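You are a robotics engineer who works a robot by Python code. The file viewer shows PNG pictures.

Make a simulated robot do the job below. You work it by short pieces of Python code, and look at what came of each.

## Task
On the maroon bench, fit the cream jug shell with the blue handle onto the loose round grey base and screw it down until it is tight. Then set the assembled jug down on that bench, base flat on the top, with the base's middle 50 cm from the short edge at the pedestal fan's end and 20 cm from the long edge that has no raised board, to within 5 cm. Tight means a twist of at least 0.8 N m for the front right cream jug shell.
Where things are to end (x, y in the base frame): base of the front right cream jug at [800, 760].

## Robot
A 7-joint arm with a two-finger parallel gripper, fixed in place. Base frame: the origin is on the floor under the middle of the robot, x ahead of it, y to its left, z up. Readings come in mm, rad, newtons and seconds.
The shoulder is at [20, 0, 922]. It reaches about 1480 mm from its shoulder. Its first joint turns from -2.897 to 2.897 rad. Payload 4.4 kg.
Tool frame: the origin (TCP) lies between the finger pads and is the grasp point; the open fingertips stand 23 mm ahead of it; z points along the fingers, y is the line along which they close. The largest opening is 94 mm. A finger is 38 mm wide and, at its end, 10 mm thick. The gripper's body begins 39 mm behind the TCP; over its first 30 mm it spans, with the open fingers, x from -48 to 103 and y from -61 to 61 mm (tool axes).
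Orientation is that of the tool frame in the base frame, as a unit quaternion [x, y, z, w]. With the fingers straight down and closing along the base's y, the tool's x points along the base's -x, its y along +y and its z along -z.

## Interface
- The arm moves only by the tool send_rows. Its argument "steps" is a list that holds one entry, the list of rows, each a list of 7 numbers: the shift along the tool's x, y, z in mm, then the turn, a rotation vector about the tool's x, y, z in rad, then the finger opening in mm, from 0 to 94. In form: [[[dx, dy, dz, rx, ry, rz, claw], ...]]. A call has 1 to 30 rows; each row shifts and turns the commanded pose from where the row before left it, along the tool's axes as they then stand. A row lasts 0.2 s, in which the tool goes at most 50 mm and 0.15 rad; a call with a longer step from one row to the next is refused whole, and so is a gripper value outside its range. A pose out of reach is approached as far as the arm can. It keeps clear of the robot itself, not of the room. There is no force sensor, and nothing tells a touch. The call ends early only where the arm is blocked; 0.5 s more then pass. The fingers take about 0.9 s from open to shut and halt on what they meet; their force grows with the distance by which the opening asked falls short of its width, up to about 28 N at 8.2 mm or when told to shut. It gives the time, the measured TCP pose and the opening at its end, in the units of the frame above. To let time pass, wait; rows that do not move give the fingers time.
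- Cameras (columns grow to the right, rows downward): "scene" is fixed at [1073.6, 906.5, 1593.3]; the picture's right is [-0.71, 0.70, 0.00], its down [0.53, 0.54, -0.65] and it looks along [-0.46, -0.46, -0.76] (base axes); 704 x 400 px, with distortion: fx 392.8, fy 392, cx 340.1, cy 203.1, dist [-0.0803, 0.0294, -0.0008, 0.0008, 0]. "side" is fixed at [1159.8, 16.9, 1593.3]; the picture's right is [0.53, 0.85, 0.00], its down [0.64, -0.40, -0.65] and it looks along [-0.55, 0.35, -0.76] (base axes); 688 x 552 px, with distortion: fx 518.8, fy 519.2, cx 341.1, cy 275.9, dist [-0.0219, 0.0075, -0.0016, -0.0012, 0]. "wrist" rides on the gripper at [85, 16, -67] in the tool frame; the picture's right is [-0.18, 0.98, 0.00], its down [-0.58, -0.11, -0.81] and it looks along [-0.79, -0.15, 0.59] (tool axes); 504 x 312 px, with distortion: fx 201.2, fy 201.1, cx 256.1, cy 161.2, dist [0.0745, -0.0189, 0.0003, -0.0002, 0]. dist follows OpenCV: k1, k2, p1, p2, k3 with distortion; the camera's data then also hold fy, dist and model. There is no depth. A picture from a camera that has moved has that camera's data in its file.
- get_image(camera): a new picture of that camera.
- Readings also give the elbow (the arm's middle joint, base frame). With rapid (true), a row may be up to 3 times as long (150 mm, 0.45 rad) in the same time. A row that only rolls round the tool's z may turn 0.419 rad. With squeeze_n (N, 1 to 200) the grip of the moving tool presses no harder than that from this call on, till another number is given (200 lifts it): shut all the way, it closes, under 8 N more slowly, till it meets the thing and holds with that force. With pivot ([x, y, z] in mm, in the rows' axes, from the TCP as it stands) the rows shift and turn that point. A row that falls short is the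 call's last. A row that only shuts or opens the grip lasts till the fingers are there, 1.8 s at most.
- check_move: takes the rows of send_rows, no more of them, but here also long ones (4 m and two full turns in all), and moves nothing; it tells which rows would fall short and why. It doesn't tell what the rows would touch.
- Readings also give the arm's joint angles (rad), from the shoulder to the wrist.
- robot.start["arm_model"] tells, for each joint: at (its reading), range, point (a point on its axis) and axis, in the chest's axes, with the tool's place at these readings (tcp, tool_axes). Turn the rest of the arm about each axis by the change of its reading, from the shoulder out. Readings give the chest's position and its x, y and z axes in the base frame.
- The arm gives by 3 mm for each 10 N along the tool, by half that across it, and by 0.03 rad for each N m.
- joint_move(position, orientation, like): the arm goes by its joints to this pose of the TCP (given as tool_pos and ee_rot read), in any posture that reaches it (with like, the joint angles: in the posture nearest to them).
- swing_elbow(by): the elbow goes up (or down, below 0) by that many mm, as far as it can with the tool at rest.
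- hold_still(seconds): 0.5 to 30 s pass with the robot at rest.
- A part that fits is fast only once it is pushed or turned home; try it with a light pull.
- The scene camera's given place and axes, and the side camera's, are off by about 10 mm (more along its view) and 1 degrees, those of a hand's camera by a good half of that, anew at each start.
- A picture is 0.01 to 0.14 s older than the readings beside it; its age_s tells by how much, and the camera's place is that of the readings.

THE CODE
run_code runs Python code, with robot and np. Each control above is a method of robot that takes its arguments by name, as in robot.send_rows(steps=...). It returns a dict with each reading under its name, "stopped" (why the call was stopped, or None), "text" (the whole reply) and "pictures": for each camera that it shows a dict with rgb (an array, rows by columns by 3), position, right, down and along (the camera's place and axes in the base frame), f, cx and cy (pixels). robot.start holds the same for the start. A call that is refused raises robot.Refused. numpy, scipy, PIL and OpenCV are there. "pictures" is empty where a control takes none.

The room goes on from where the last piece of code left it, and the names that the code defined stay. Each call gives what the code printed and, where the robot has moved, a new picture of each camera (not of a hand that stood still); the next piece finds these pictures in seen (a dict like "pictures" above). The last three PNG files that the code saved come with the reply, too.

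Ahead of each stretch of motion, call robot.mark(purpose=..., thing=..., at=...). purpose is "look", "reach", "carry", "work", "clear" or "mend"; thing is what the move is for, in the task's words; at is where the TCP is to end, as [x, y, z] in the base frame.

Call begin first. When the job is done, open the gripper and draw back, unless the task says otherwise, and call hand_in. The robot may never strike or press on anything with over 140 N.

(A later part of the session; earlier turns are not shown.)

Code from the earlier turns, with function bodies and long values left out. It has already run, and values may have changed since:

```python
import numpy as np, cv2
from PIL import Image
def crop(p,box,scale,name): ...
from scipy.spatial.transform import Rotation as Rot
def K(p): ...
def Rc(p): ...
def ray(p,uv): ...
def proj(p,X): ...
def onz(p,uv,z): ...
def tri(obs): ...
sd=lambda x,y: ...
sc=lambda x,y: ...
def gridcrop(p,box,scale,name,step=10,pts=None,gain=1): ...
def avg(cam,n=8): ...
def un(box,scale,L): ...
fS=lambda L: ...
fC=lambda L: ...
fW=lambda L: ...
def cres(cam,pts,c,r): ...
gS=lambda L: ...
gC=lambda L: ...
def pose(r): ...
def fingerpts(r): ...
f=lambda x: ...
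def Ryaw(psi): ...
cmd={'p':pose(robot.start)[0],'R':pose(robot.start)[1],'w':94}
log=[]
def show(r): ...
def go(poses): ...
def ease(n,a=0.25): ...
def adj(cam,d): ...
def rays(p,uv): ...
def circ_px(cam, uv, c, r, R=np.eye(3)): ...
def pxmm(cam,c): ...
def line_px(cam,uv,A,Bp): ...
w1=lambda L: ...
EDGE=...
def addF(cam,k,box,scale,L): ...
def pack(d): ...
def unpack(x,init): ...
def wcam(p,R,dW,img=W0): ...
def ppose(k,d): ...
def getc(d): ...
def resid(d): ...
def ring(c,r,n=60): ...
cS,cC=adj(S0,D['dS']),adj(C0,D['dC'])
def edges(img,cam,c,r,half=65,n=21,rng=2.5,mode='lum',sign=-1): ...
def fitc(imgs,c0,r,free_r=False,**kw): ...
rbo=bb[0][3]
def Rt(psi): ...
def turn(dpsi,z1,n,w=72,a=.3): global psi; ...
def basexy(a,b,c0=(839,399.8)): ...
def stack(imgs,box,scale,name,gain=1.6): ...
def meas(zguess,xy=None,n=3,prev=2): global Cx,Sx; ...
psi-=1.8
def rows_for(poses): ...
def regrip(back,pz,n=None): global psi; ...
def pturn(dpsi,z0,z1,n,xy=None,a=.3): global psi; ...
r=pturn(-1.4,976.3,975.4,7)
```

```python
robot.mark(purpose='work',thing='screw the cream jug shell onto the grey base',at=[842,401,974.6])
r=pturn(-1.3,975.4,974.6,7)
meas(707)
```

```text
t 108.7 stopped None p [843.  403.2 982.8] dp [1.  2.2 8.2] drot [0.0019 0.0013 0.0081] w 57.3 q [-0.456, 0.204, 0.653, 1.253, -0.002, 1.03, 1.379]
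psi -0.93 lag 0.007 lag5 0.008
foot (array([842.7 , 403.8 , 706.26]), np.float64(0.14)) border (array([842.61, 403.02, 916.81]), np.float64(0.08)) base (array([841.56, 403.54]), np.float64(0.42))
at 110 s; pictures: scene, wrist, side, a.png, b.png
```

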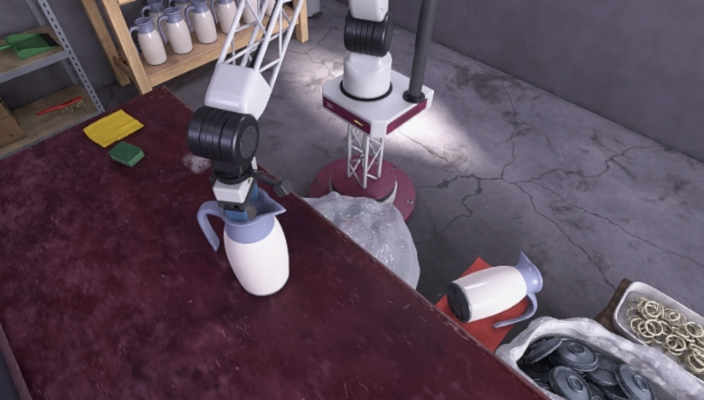

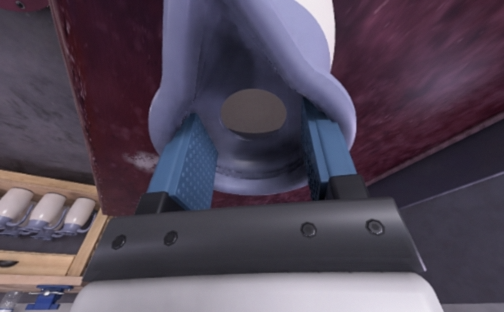

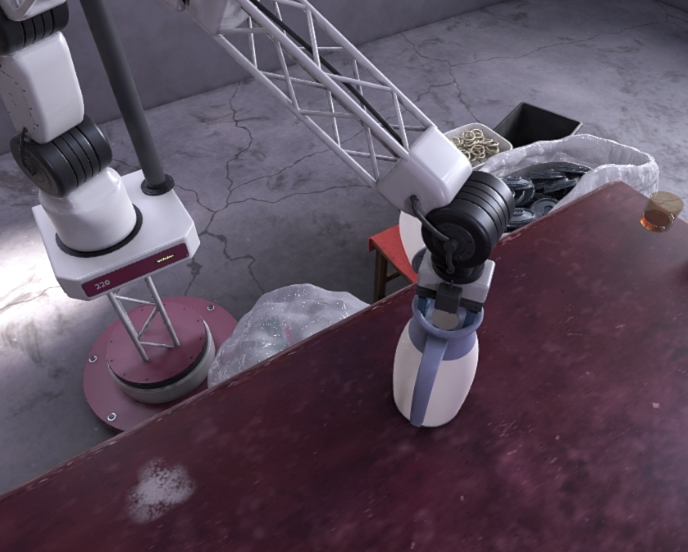

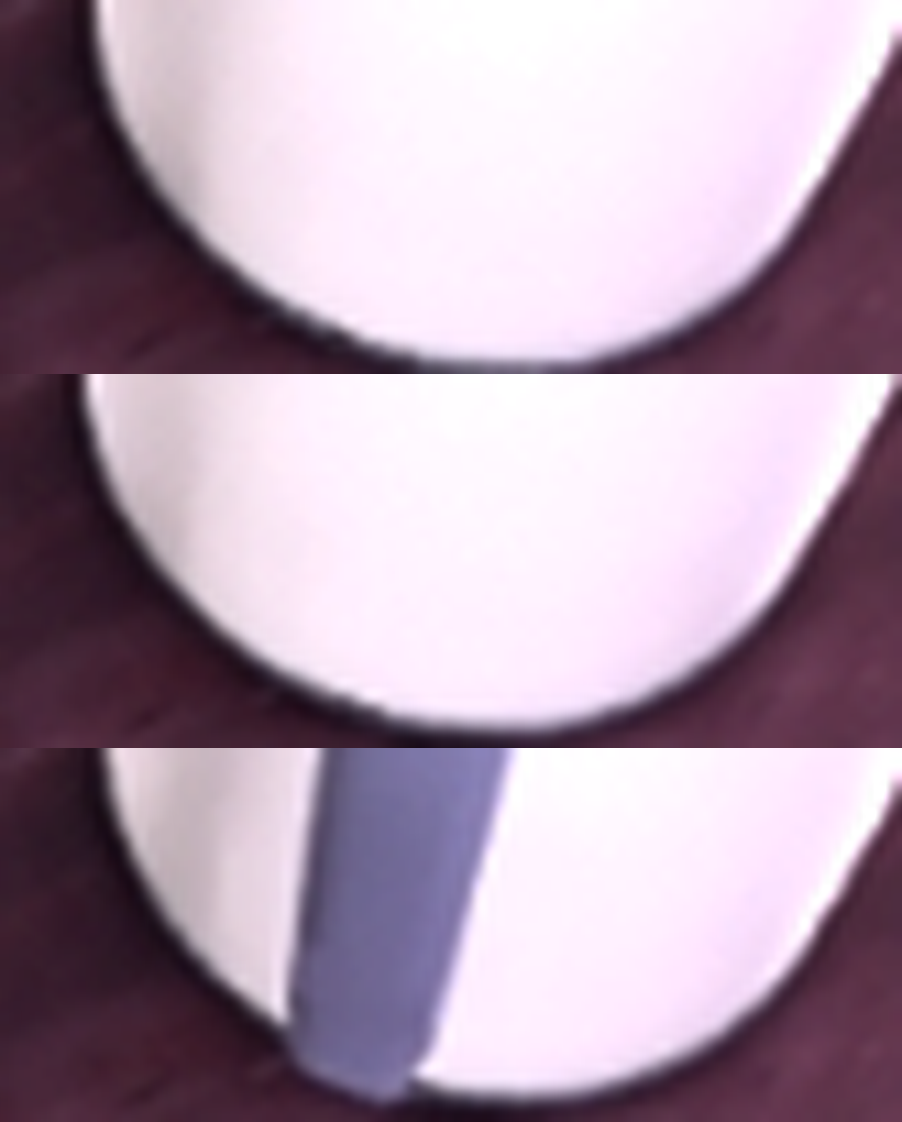

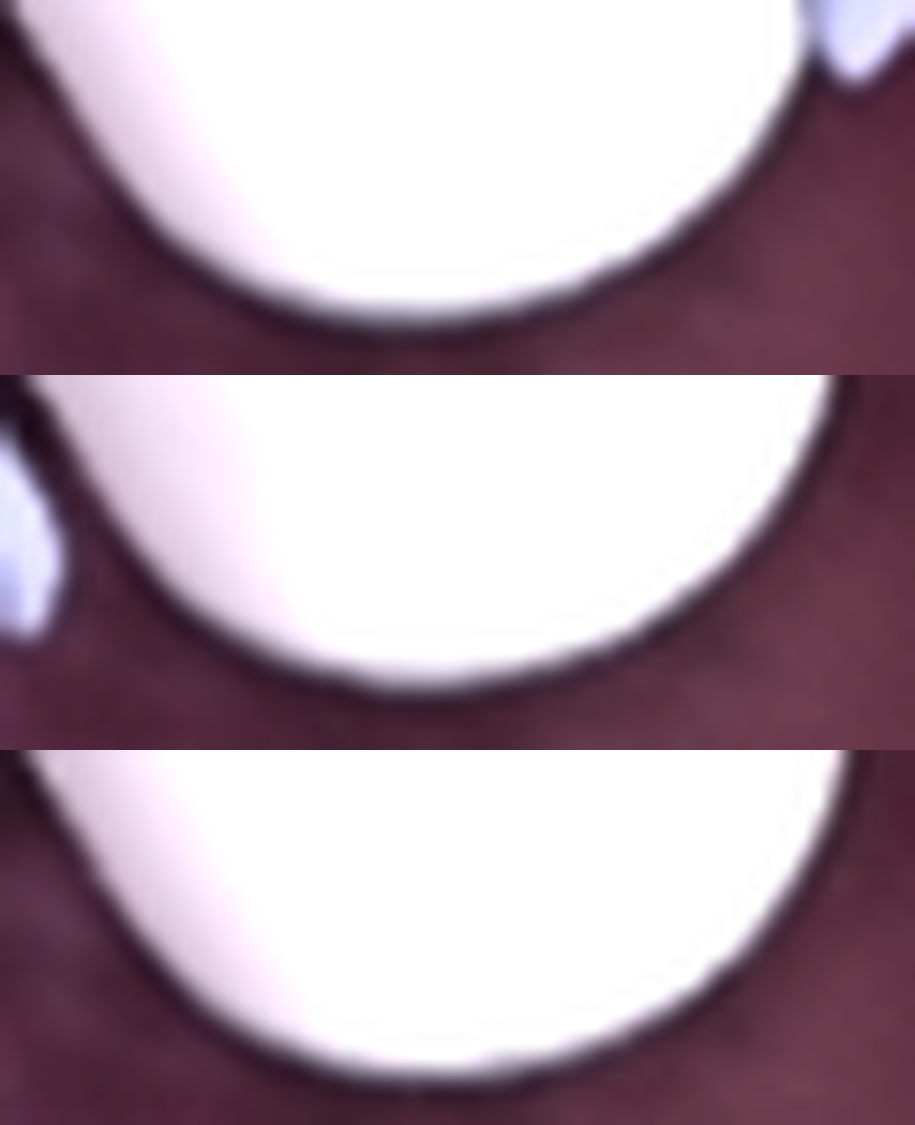

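```python
Wa=avg('wrist',4);ra=r;psia=psi
robot.mark(purpose='work',thing='tighten the cream jug shell on the grey base',at=[842.4,402.2,964.7])
p0=cmd['p'].copy();p1=np.array([842.4,402.2,964.7])
path=[(p0+(p1-p0)*k,Rt(psi),72) for k in(.3,.7,1)]+[(p1,Rt(psi-0.45*u),72) for u in ease(6,.3)]
r=go(path);psi-=0.45
q=r['joint angles'];print('psi',round(psi,3),'lag',round(-q[0]-q[6]-psi-q[4]*np.cos(q[5]),4))
Wb=avg('wrist',4);rb_=r;psib=psi
meas(707)
Image.fromarray(np.vstack([Wa['rgb'],Wb['rgb']])).resize((1008,1248),Image.LANCZOS).save('c.png')
```

```text
t 114.4 stopped None p [845.3 403.4 982.3] dp [ 2.9  1.2 17.6] drot [-0.0028 -0.0006  0.0118] w 57.3 q [-0.456, 0.209, 0.648, 1.255, -0.003, 1.03, 1.826]
psi -1.38 lag 0.0115
foot (array([845.07, 405.39, 706.87]), np.float64(0.11)) border (array([844.22, 404.2 , 916.34]), np.float64(0.09)) base (array([843.28, 405.24]), np.float64(0.34))
at 116 s; pictures: scene, wrist, side, a.png, b.png, c.png
```

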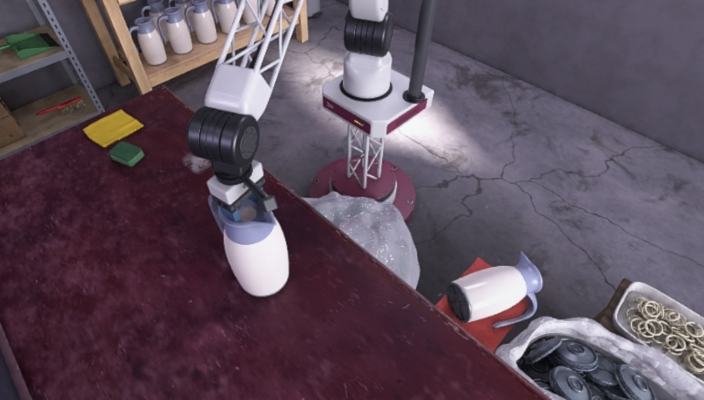

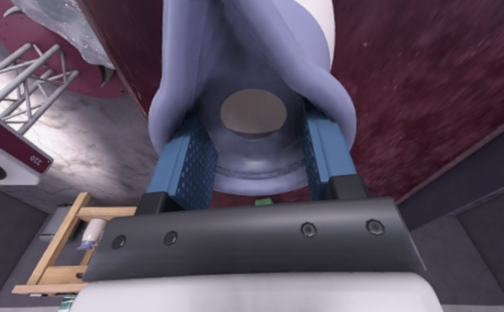

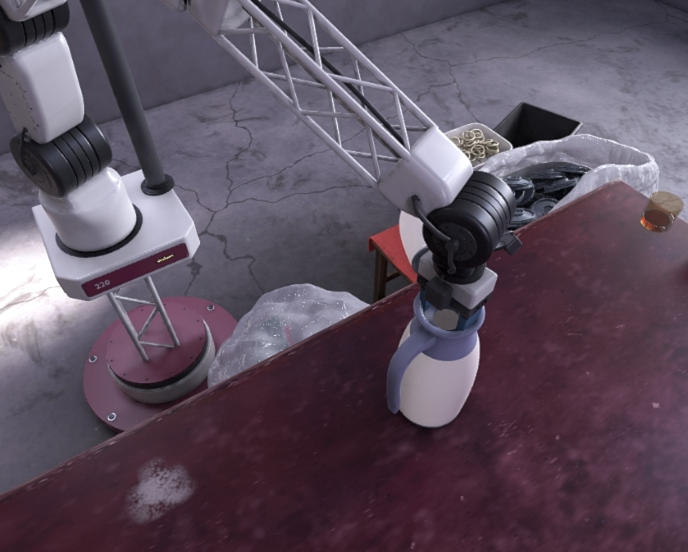

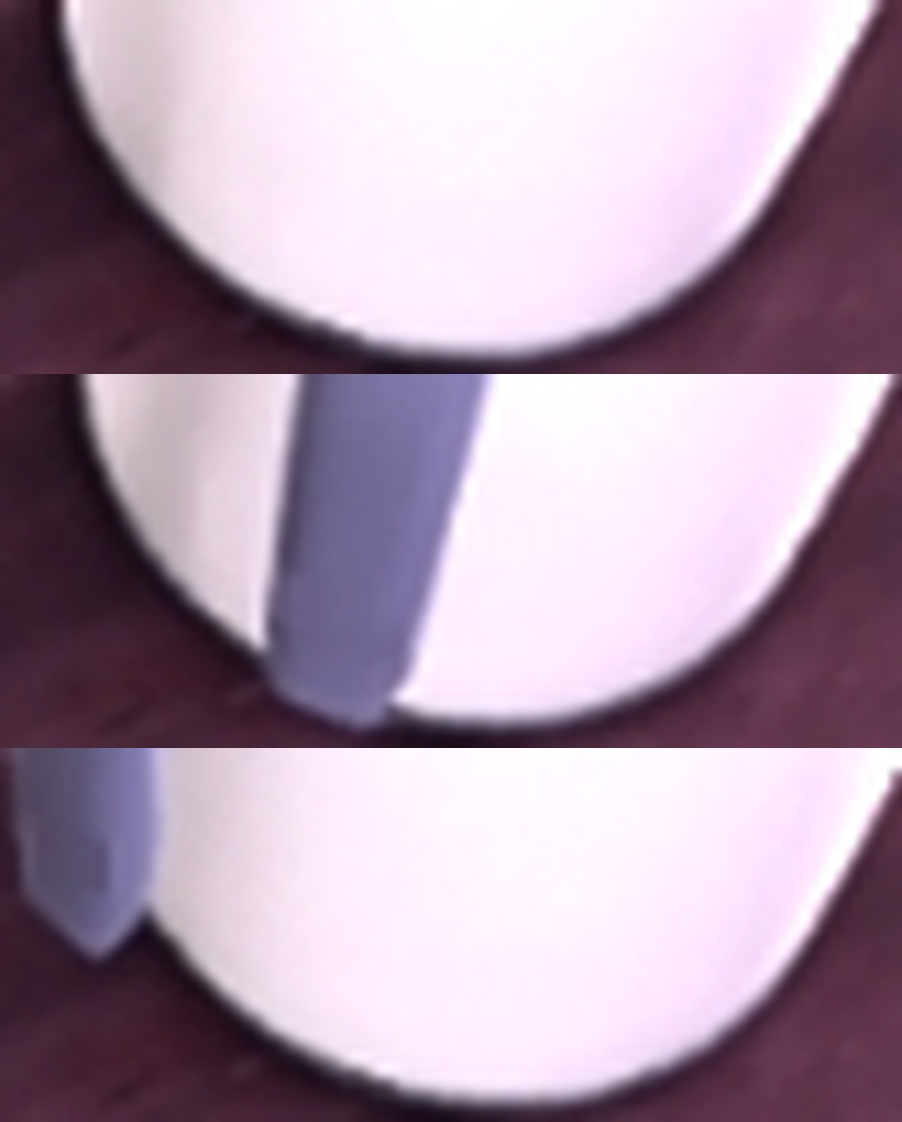

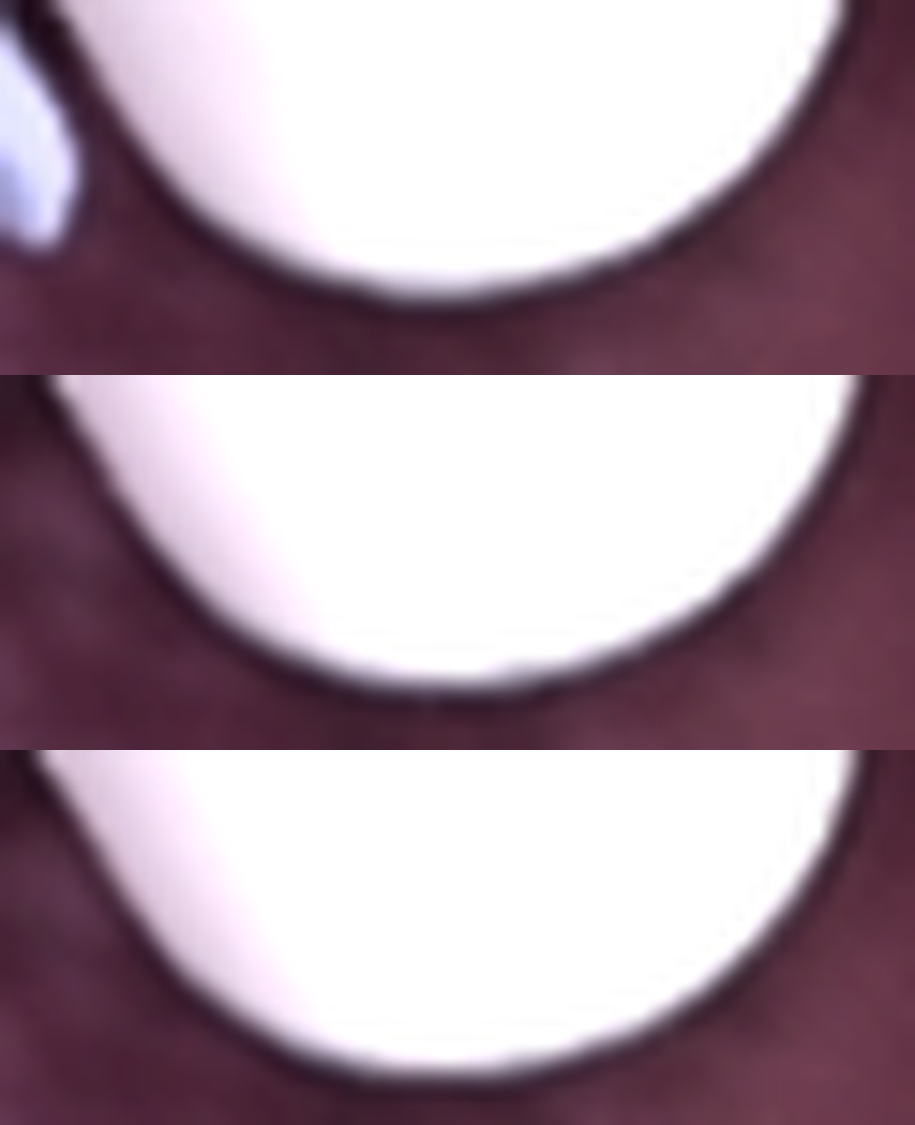

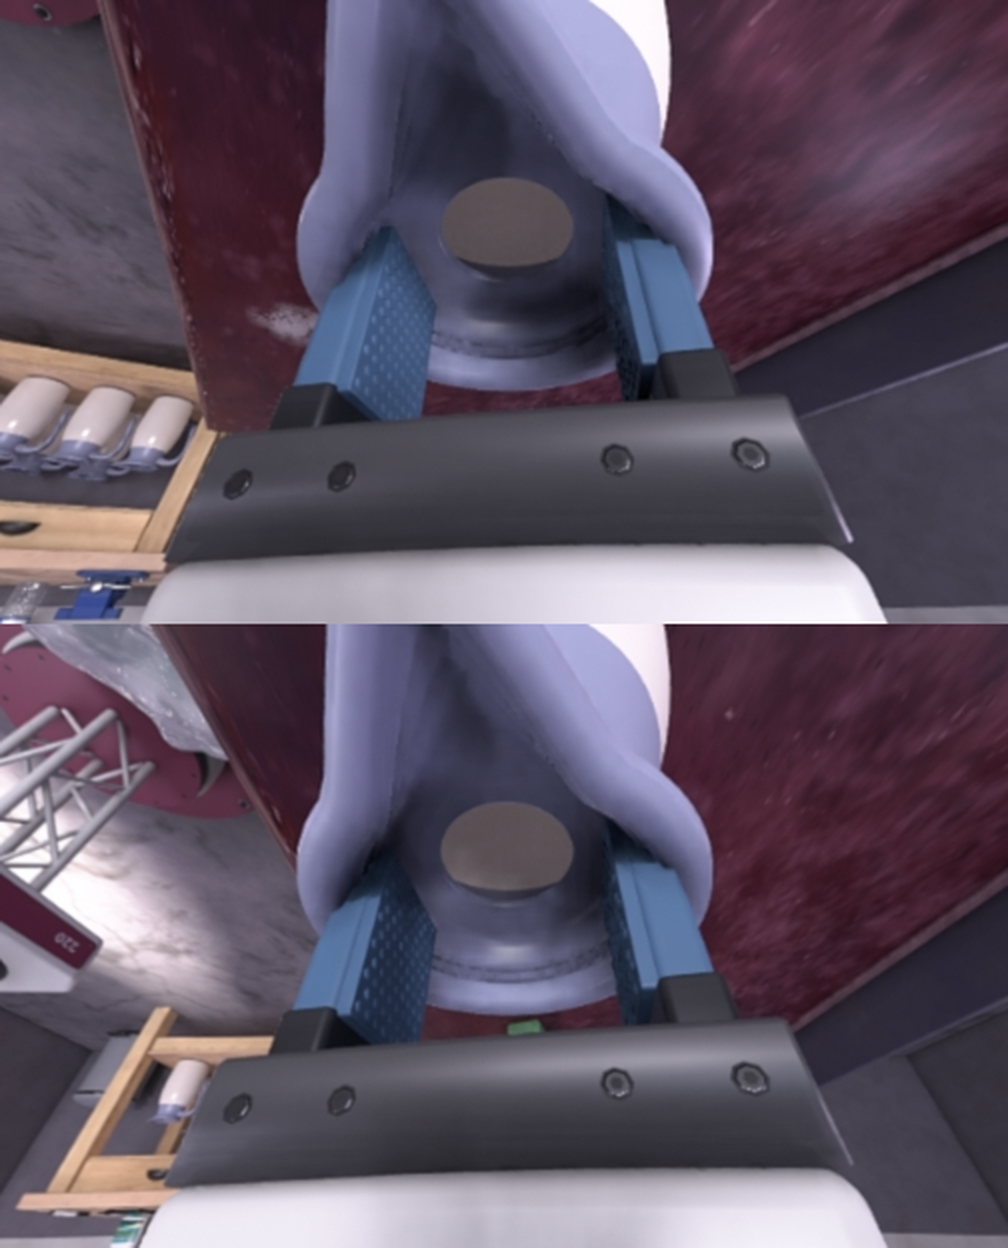

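```python
r=robot.hold_still(seconds=1.0);show(r)
Wc=avg('wrist',4)
def flow(A,B,box):
    a=cv2.cvtColor(A['rgb'],cv2.COLOR_RGB2GRAY).astype(np.float32)[box[1]:box[3],box[0]:box[2]]
    b=cv2.cvtColor(B['rgb'],cv2.COLOR_RGB2GRAY).astype(np.float32)[box[1]:box[3],box[0]:box[2]]
    M=np.eye(2,3,dtype=np.float32);c,M=cv2.findTransformECC(a,b,M,cv2.MOTION_TRANSLATION,(3,100,1e-6),None,3);return M[:,2].round(2),round(c,4)
for box in[(5,40,90,130),(5,140,60,190),(45,185,100,240),(380,10,500,130),(215,80,295,145)]: print(box,flow(Wb,Wc,box))
for c,r_ in log[-14:]:
    p,R=pose(r_);print(r_['t'],(p-c['p']).round(1),Rot.from_matrix(R@c['R'].T).as_rotvec().round(4))
```

```text
t 119.1 stopped None p [845.3 403.5 982.2] dp [ 2.9  1.3 17.5] drot [ 0.0013  0.0012 -0.001 ] w 57.4 q [-0.456, 0.209, 0.648, 1.255, -0.003, 1.028, 1.84]
(5, 40, 90, 130) (array([3.9 , 3.13], dtype=float32), 0.9855)
(5, 140, 60, 190) (array([4.14, 2.06], dtype=float32), 0.9974)
(45, 185, 100, 240) (array([4.23, 1.3 ], dtype=float32), 0.985)
(380, 10, 500, 130) (array([ 2.38, -1.9 ], dtype=float32), 0.9449)
(215, 80, 295, 145) (array([0.02, 0.19], dtype=float32), 0.9941)
36.0 [1.  2.1 6.3] [0.0038 0.0041 0.0014]
45.5 [ 1.6  1.5 10.4] [0.0011 0.006  0.0038]
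51.5 [ 1.7  0.8 10.4] [ 0.0036  0.0028 -0.    ]
62.6 [-0.2  0.9  0.7] [-0.0008  0.0018 -0.0041]
69.3 [1.1 1.7 7.5] [0.002  0.0083 0.006 ]
73.2 [0.8 1.1 7.5] [ 0.0012 -0.0023 -0.0019]
83.1 [0.2 1.3 0.4] [ 0.0013 -0.0017 -0.003 ]
85.6 [1.1 1.5 7.6] [-0.0066  0.0073  0.0003]
89.0 [0.5 1.1 9.1] [ 0.0034  0.0091 -0.0004]
100.1 [ 0.1  1.3 -0.3] [ 0.001  0.004 -0.008]
102.5 [2.7 2.1 8.6] [ 0.001   0.004  -0.0023]
105.6 [ 1.7 -0.4  6.6] [-0.0022 -0.0007  0.0001]
108.7 [1.  2.2 8.2] [0.0019 0.0013 0.0081]
114.4 [ 2.9  1.2 17.6] [-0.0028 -0.0006  0.0118]
at 120 s; pictures: scene, wrist, side
```

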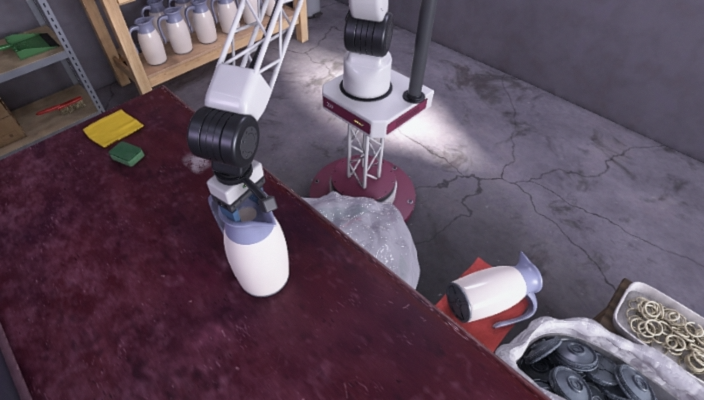

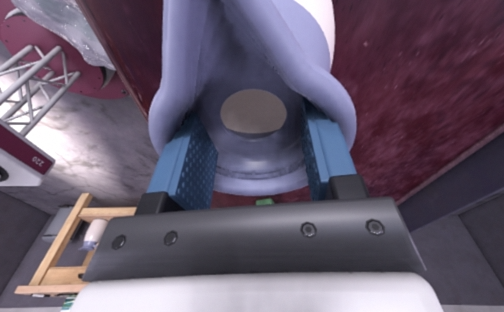

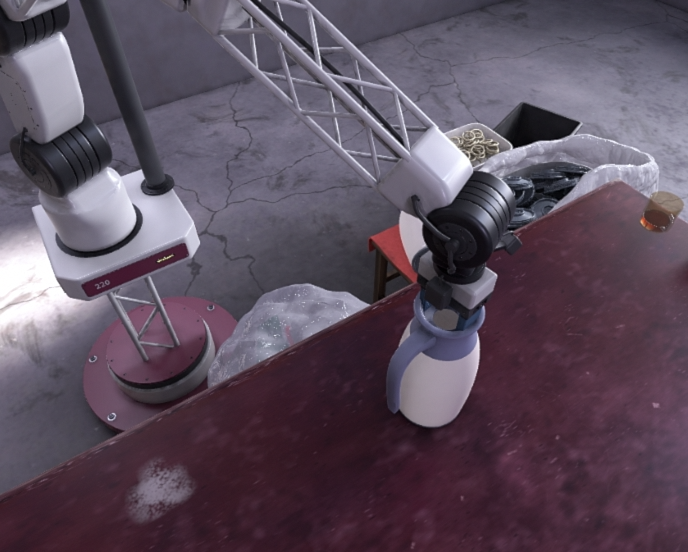

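```python
def lagof(r):
    q=r['joint angles'];p,R=pose(r)
    return round(-q[0]-q[6]-psi-q[4]*np.cos(q[5]),4),Rot.from_matrix(R@cmd['R'].T).as_rotvec().round(4)
def tighten(z,d,us,xy=None):
    global psi,seq
    p0=cmd['p'].copy();p1=np.r_[p0[:2] if xy is None else xy,z]
    robot.mark(purpose='work',thing='tighten the cream jug shell on the grey base',at=p1.tolist())
    path=[(p0+(p1-p0)*k,Rt(psi),72) for k in(.3,.7,1)] if np.linalg.norm(p1-p0)>.3 else []
    path+=[(p1,Rt(psi-d*u),72) for u in us]
    r=go(path);psi-=d
    seq=[robot.get_image(camera='wrist')['pictures']['wrist'] for i in range(12)]
    print('lag at end',lagof(r))
    ya=[np.arctan2(s_['along'][1],s_['along'][0]) for s_ in seq];print('cam yaw',np.round(np.array(ya)-ya[-1],4))
    return r
r=tighten(956.8,0.5,np.cumsum([.1,.18,.2,.2,.18,.14]))
r2=robot.hold_still(seconds=1.0);show(r2);print(lagof(r2))
We=avg('wrist',2)
print([flow(s_,We,(5,100,90,190))[0][0] for s_ in seq])
meas(707)
Image.fromarray(np.vstack([Wc['rgb'],We['rgb']])).resize((1008,1248),Image.LANCZOS).save('c.png')
```

```text
t 122.4 stopped None p [845.6 403.5 981. ] dp [ 3.2  1.3 24.2] drot [-0.0027 -0.0011  0.021 ] w 53.2 q [-0.456, 0.215, 0.642, 1.255, -0.005, 1.028, 2.318]
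lag at end (np.float64(0.0206), array([-0.0027, -0.0011,  0.021 ]))
cam yaw [ 0.014   0.0124  0.0088  0.0075  0.0073  0.0062  0.0052  0.0018  0.0008 -0.      0.0008  0.    ]
t 125.2 stopped None p [845.3 403.2 981. ] dp [ 2.9  1.  24.2] drot [-0.0011  0.      0.0026] w 53.2 q [-0.456, 0.213, 0.642, 1.257, -0.005, 1.026, 2.335]
(np.float64(0.0036), array([-0.0011,  0.    ,  0.0026]))
[np.float32(5.72), np.float32(5.14), np.float32(4.74), np.float32(4.32), np.float32(4.04), np.float32(3.62), np.float32(3.22), np.float32(2.97), np.float32(2.59), np.float32(2.24), np.float32(2.02), np.float32(1.77)]
foot (array([846.51, 405.31, 706.36]), np.float64(0.09)) border (array([845.99, 404.41, 916.39]), np.float64(0.09)) base (array([845.11, 405.66]), np.float64(0.36))
at 127 s; pictures: scene, wrist, side, a.png, b.png, c.png
```

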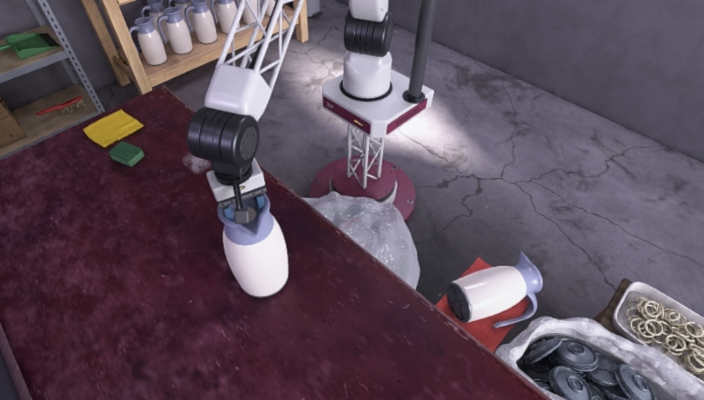

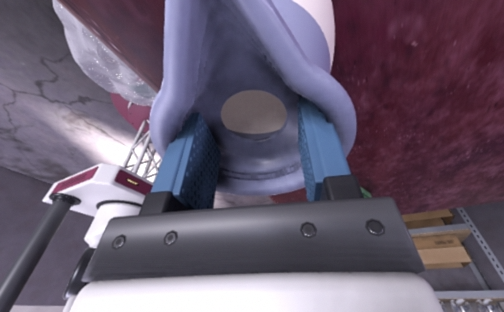

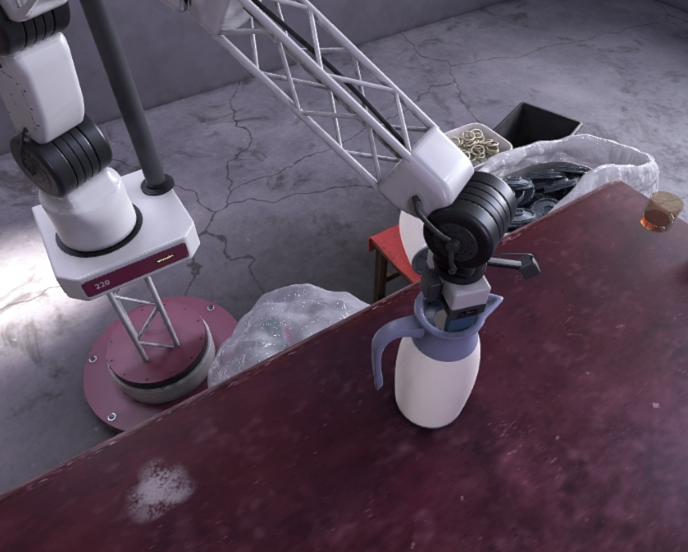

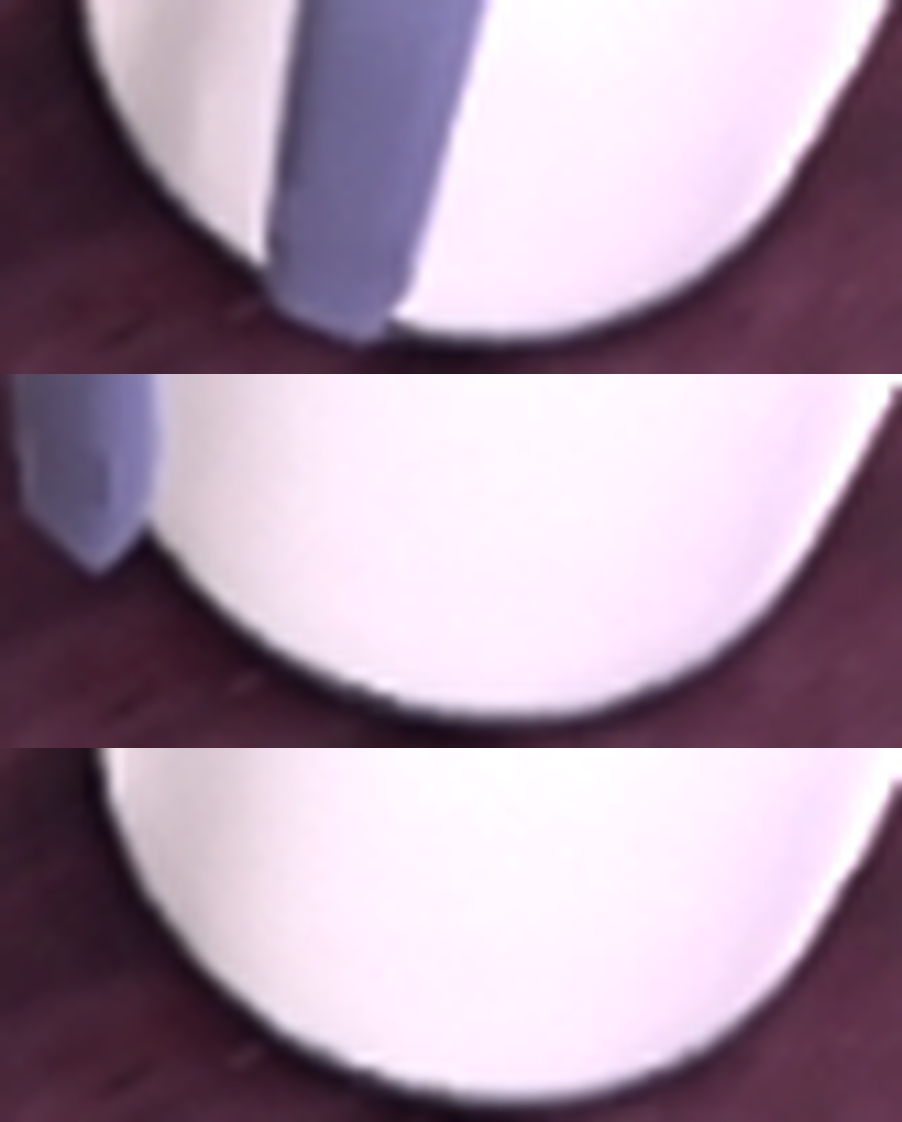

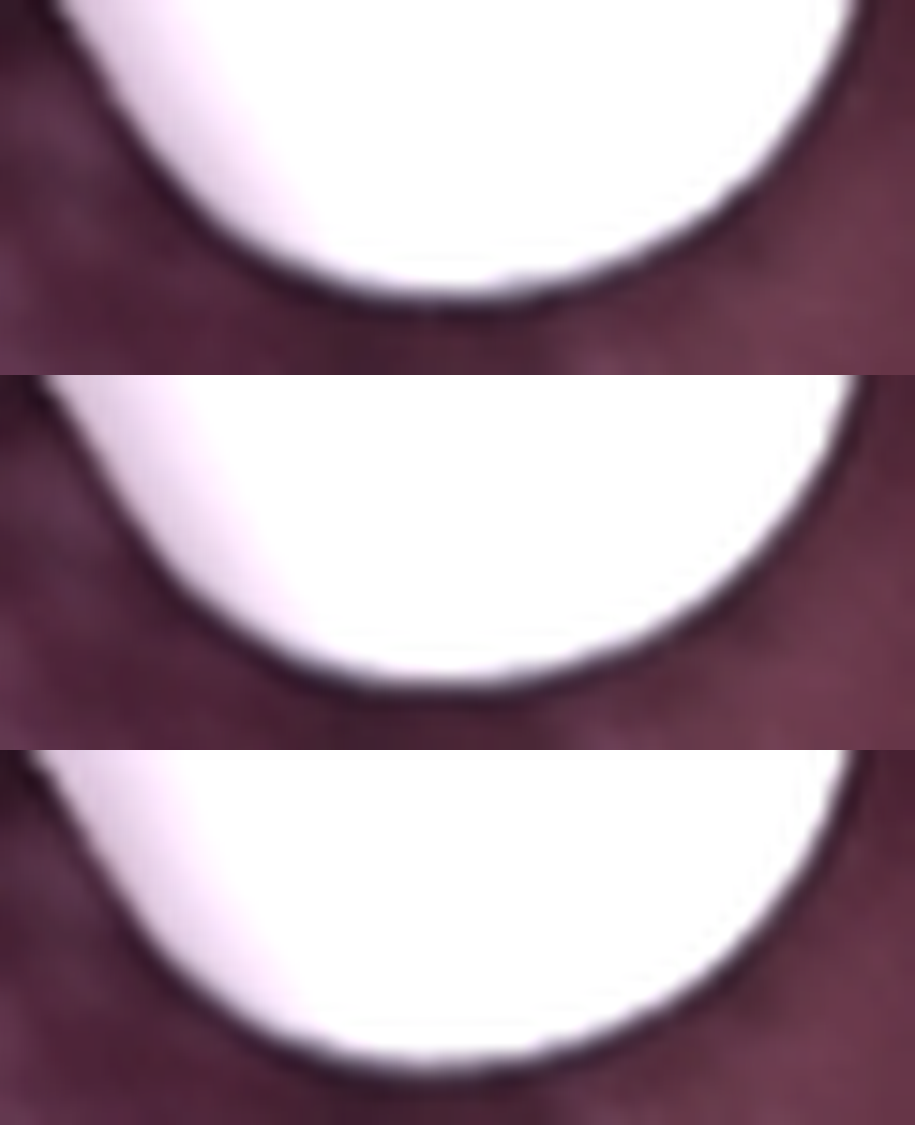

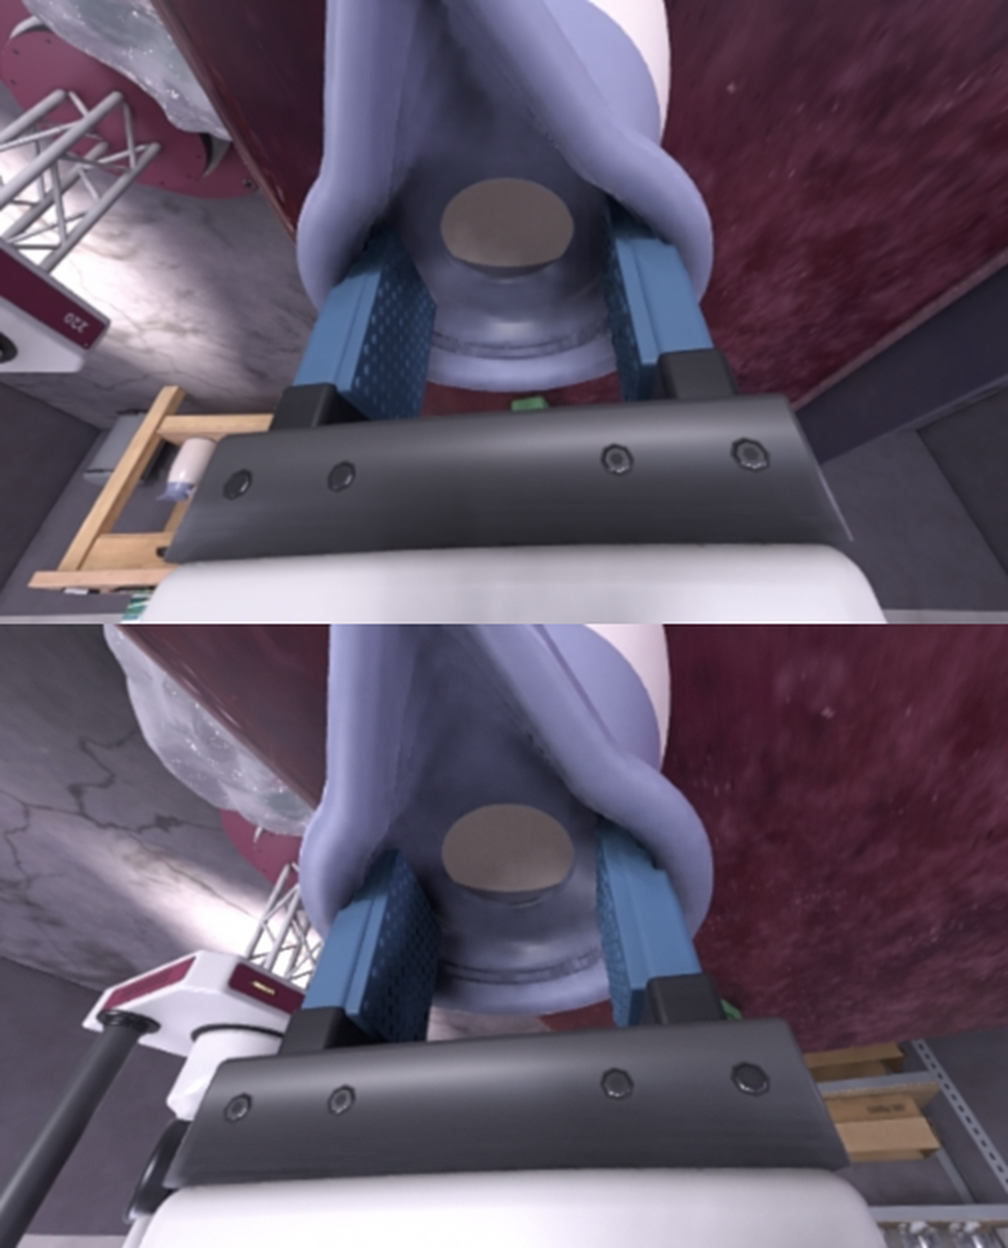

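```python
def tighten(z,d,us,xy=None,npress=8):
    global psi,seq
    p0=cmd['p'].copy();p1=np.r_[p0[:2] if xy is None else xy,z]
    robot.mark(purpose='work',thing='tighten the cream jug shell on the grey base',at=p1.tolist())
    path=[(p0+(p1-p0)*np.sin(np.pi/2*(i+1)/npress),Rt(psi),72) for i in range(npress)] if np.linalg.norm(p1-p0)>.3 else []
    path+=[(p1,Rt(psi-d*u),72) for u in us]
    r=go(path);psi-=d
    seq=[robot.get_image(camera='wrist')['pictures']['wrist'] for i in range(12)]
    print('lag at end',lagof(r))
    ya=[np.arctan2(s_['along'][1],s_['along'][0]) for s_ in seq];print('cam yaw',np.round(np.array(ya)-ya[-1],4))
    return r
r=tighten(950.0,0.55,np.cumsum([.06,.11,.13,.13,.13,.13,.12,.11,.08]))
Wf=avg('wrist',2)
meas(707)
Image.fromarray(np.vstack([We['rgb'],Wf['rgb']])).resize((1008,1248),Image.LANCZOS).save('c.png')
```

```text
t 130.6 stopped None p [846.2 403.2 982.1] dp [ 3.8  1.  32.1] drot [-0.0002  0.0014  0.0331] w 53.2 q [-0.456, 0.218, 0.637, 1.257, -0.005, 1.03, 2.855]
lag at end (np.float64(0.0336), array([-0.0002,  0.0014,  0.0331]))
cam yaw [0.0175 0.0155 0.0114 0.0097 0.0088 0.0073 0.007  0.0057 0.0033 0.0022 0.0011 0.    ]
foot (array([847.9 , 404.69, 706.17]), np.float64(0.1)) border (array([847.68, 404.01, 916.22]), np.float64(0.1)) base (array([846.65, 405.19]), np.float64(0.29))
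at 134 s; pictures: scene, wrist, side, a.png, b.png, c.png
```

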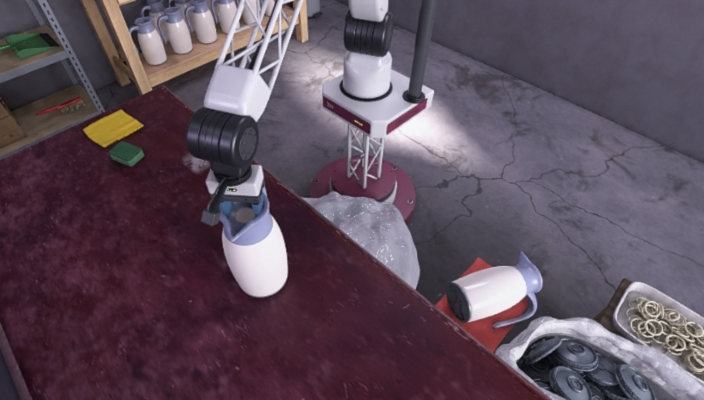

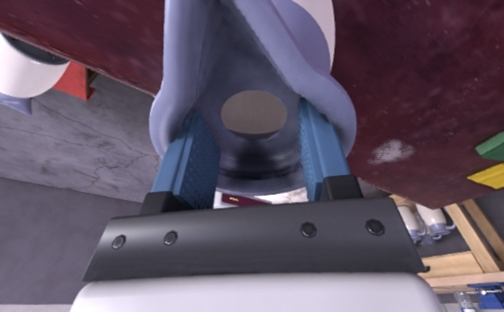

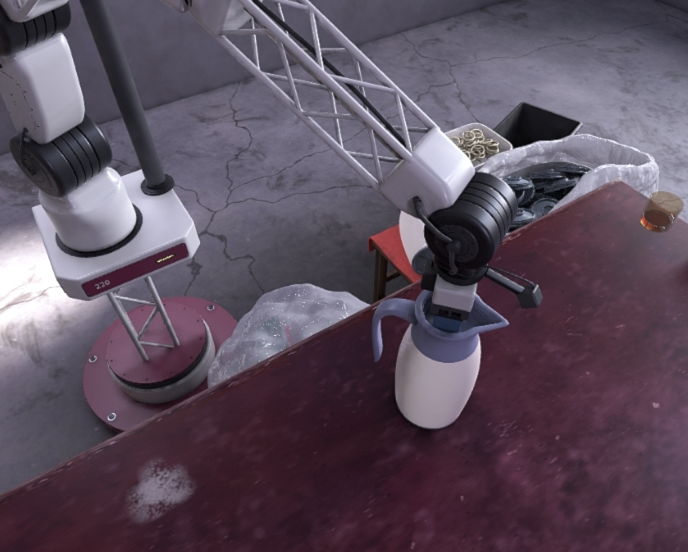

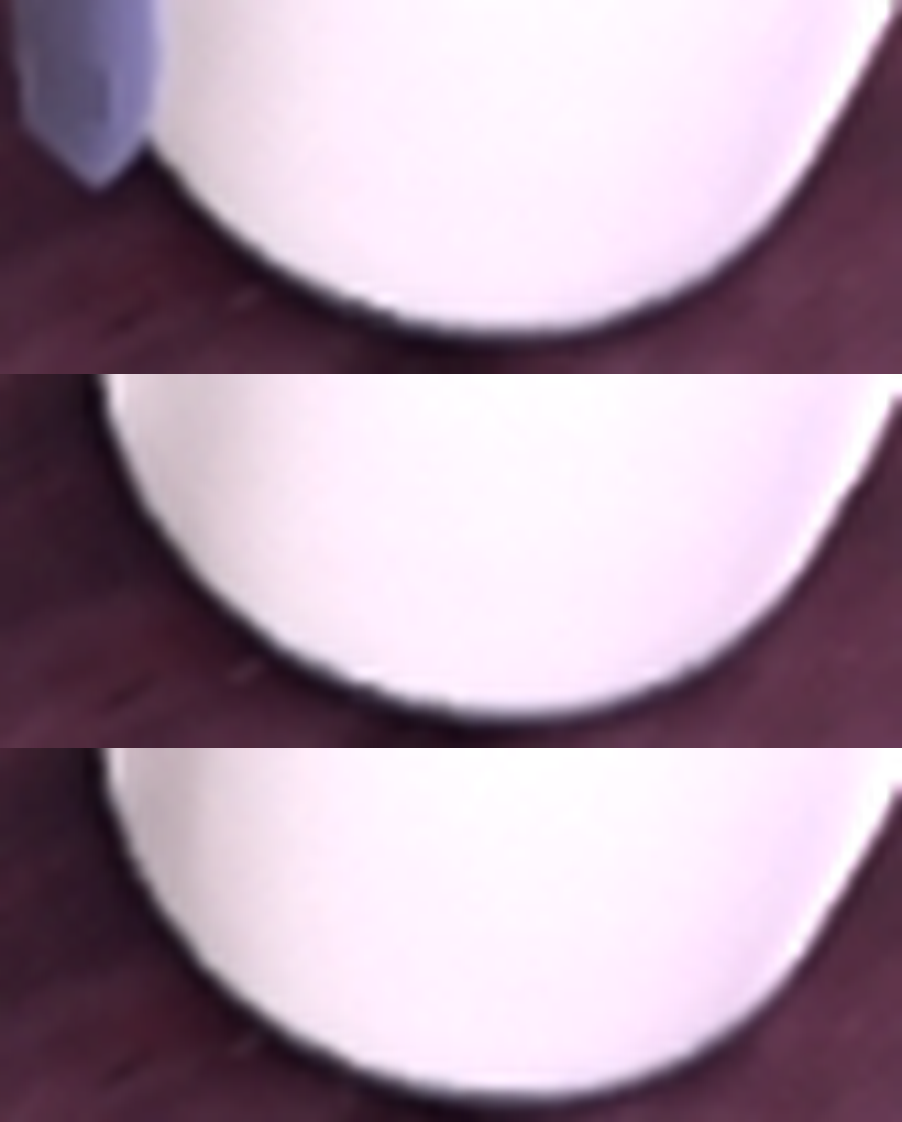

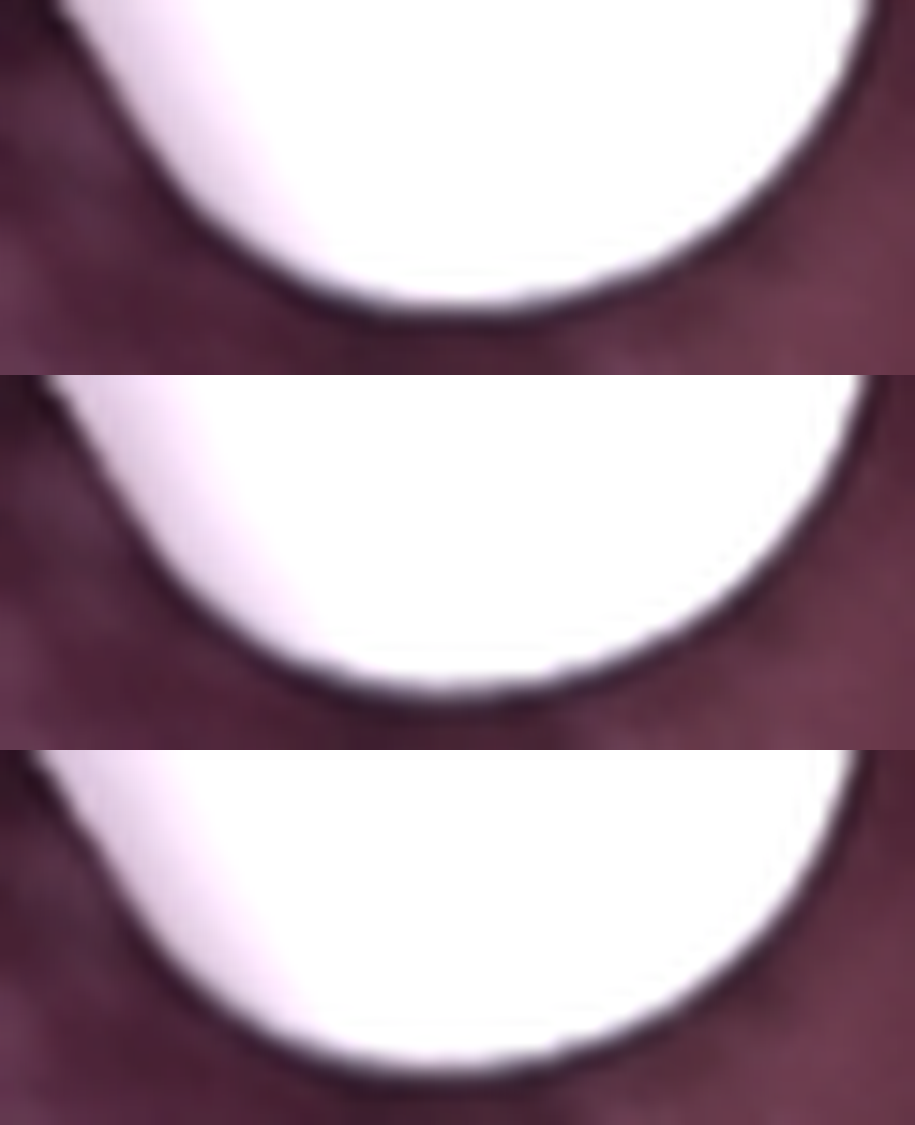

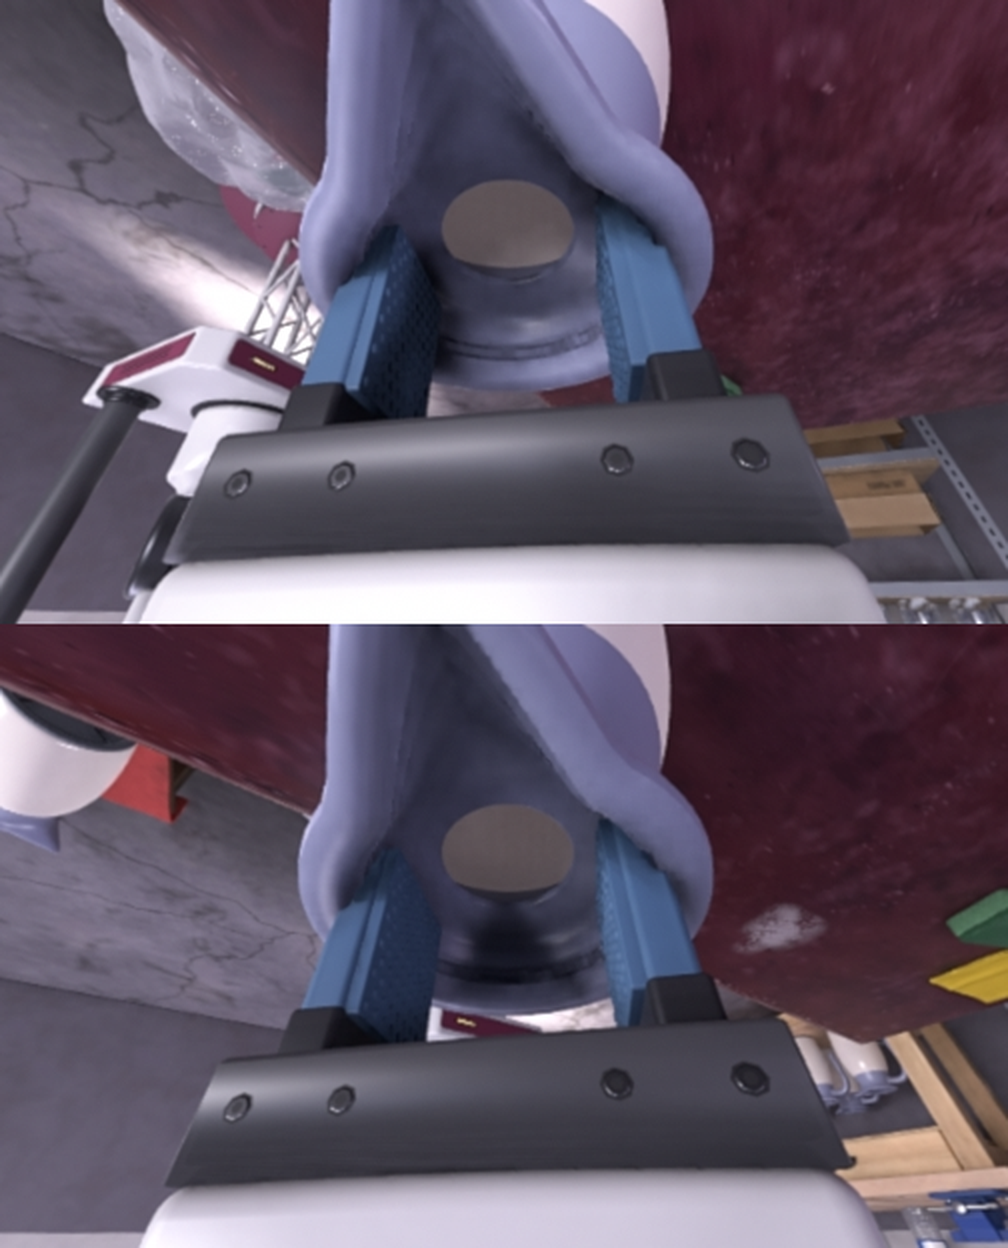

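```python
print('corner',onz(cS,un((0,0),2,[(1232,361)])[0],700).round(0),'short edge',onz(cS,un((0,0),2,[(1290,398)])[0],700).round(0),
 'long edge',[onz(cS,u,700).round(0) for u in EDGE['side']],'cup',onz(cS,(657,221),700).round(0))
p0=cmd['p'].copy();pU=np.array([847.3,403.8,981.5]);pV=np.array([847.3,403.8,1006.])
path=[(p0+(pU-p0)*u,Rt(psi),72) for u in(.12,.35,.6,.8,.93,1)]+[(pU+(pV-pU)*u,Rt(psi),72) for u in(.15,.45,.8,1)]
robot.mark(purpose='carry',thing='assembled jug',at=pV.tolist())
r=go(path)
Wg=avg('wrist',2)
Sx,Cx=avg('side',2),avg('scene',2)
print(fitc([(Sx,cS),(Cx,cC)],[847,404,941],rbo,mode='r',sign=1,half=45,rng=2)[:2])
gridcrop(Sx,(360,280,520,445),6,'a.png',gain=1.4);gridcrop(Cx,(210,190,310,310),8,'b.png',gain=1.2)
```

```text
corner [ 607. 1244.  700.] short edge [ 700. 1246.  700.] long edge [array([ 603., -325.,  700.]), array([602.,  60., 700.]), array([598., 438., 700.]), array([601., 716., 700.]), array([ 602., 1216.,  700.])] cup [ 772. 1198.  700.]
t 136.2 stopped None p [ 847.9  404.9 1004. ] dp [ 0.6  1.1 -2. ] drot [-0.0027  0.0026 -0.0011] w 53.2 q [-0.456, 0.211, 0.62, 1.253, -0.005, 1.058, 2.89]
(array([848.82, 404.87, 939.06]), np.float64(0.06))
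at 137 s; pictures: scene, wrist, side, a.png, b.png
```

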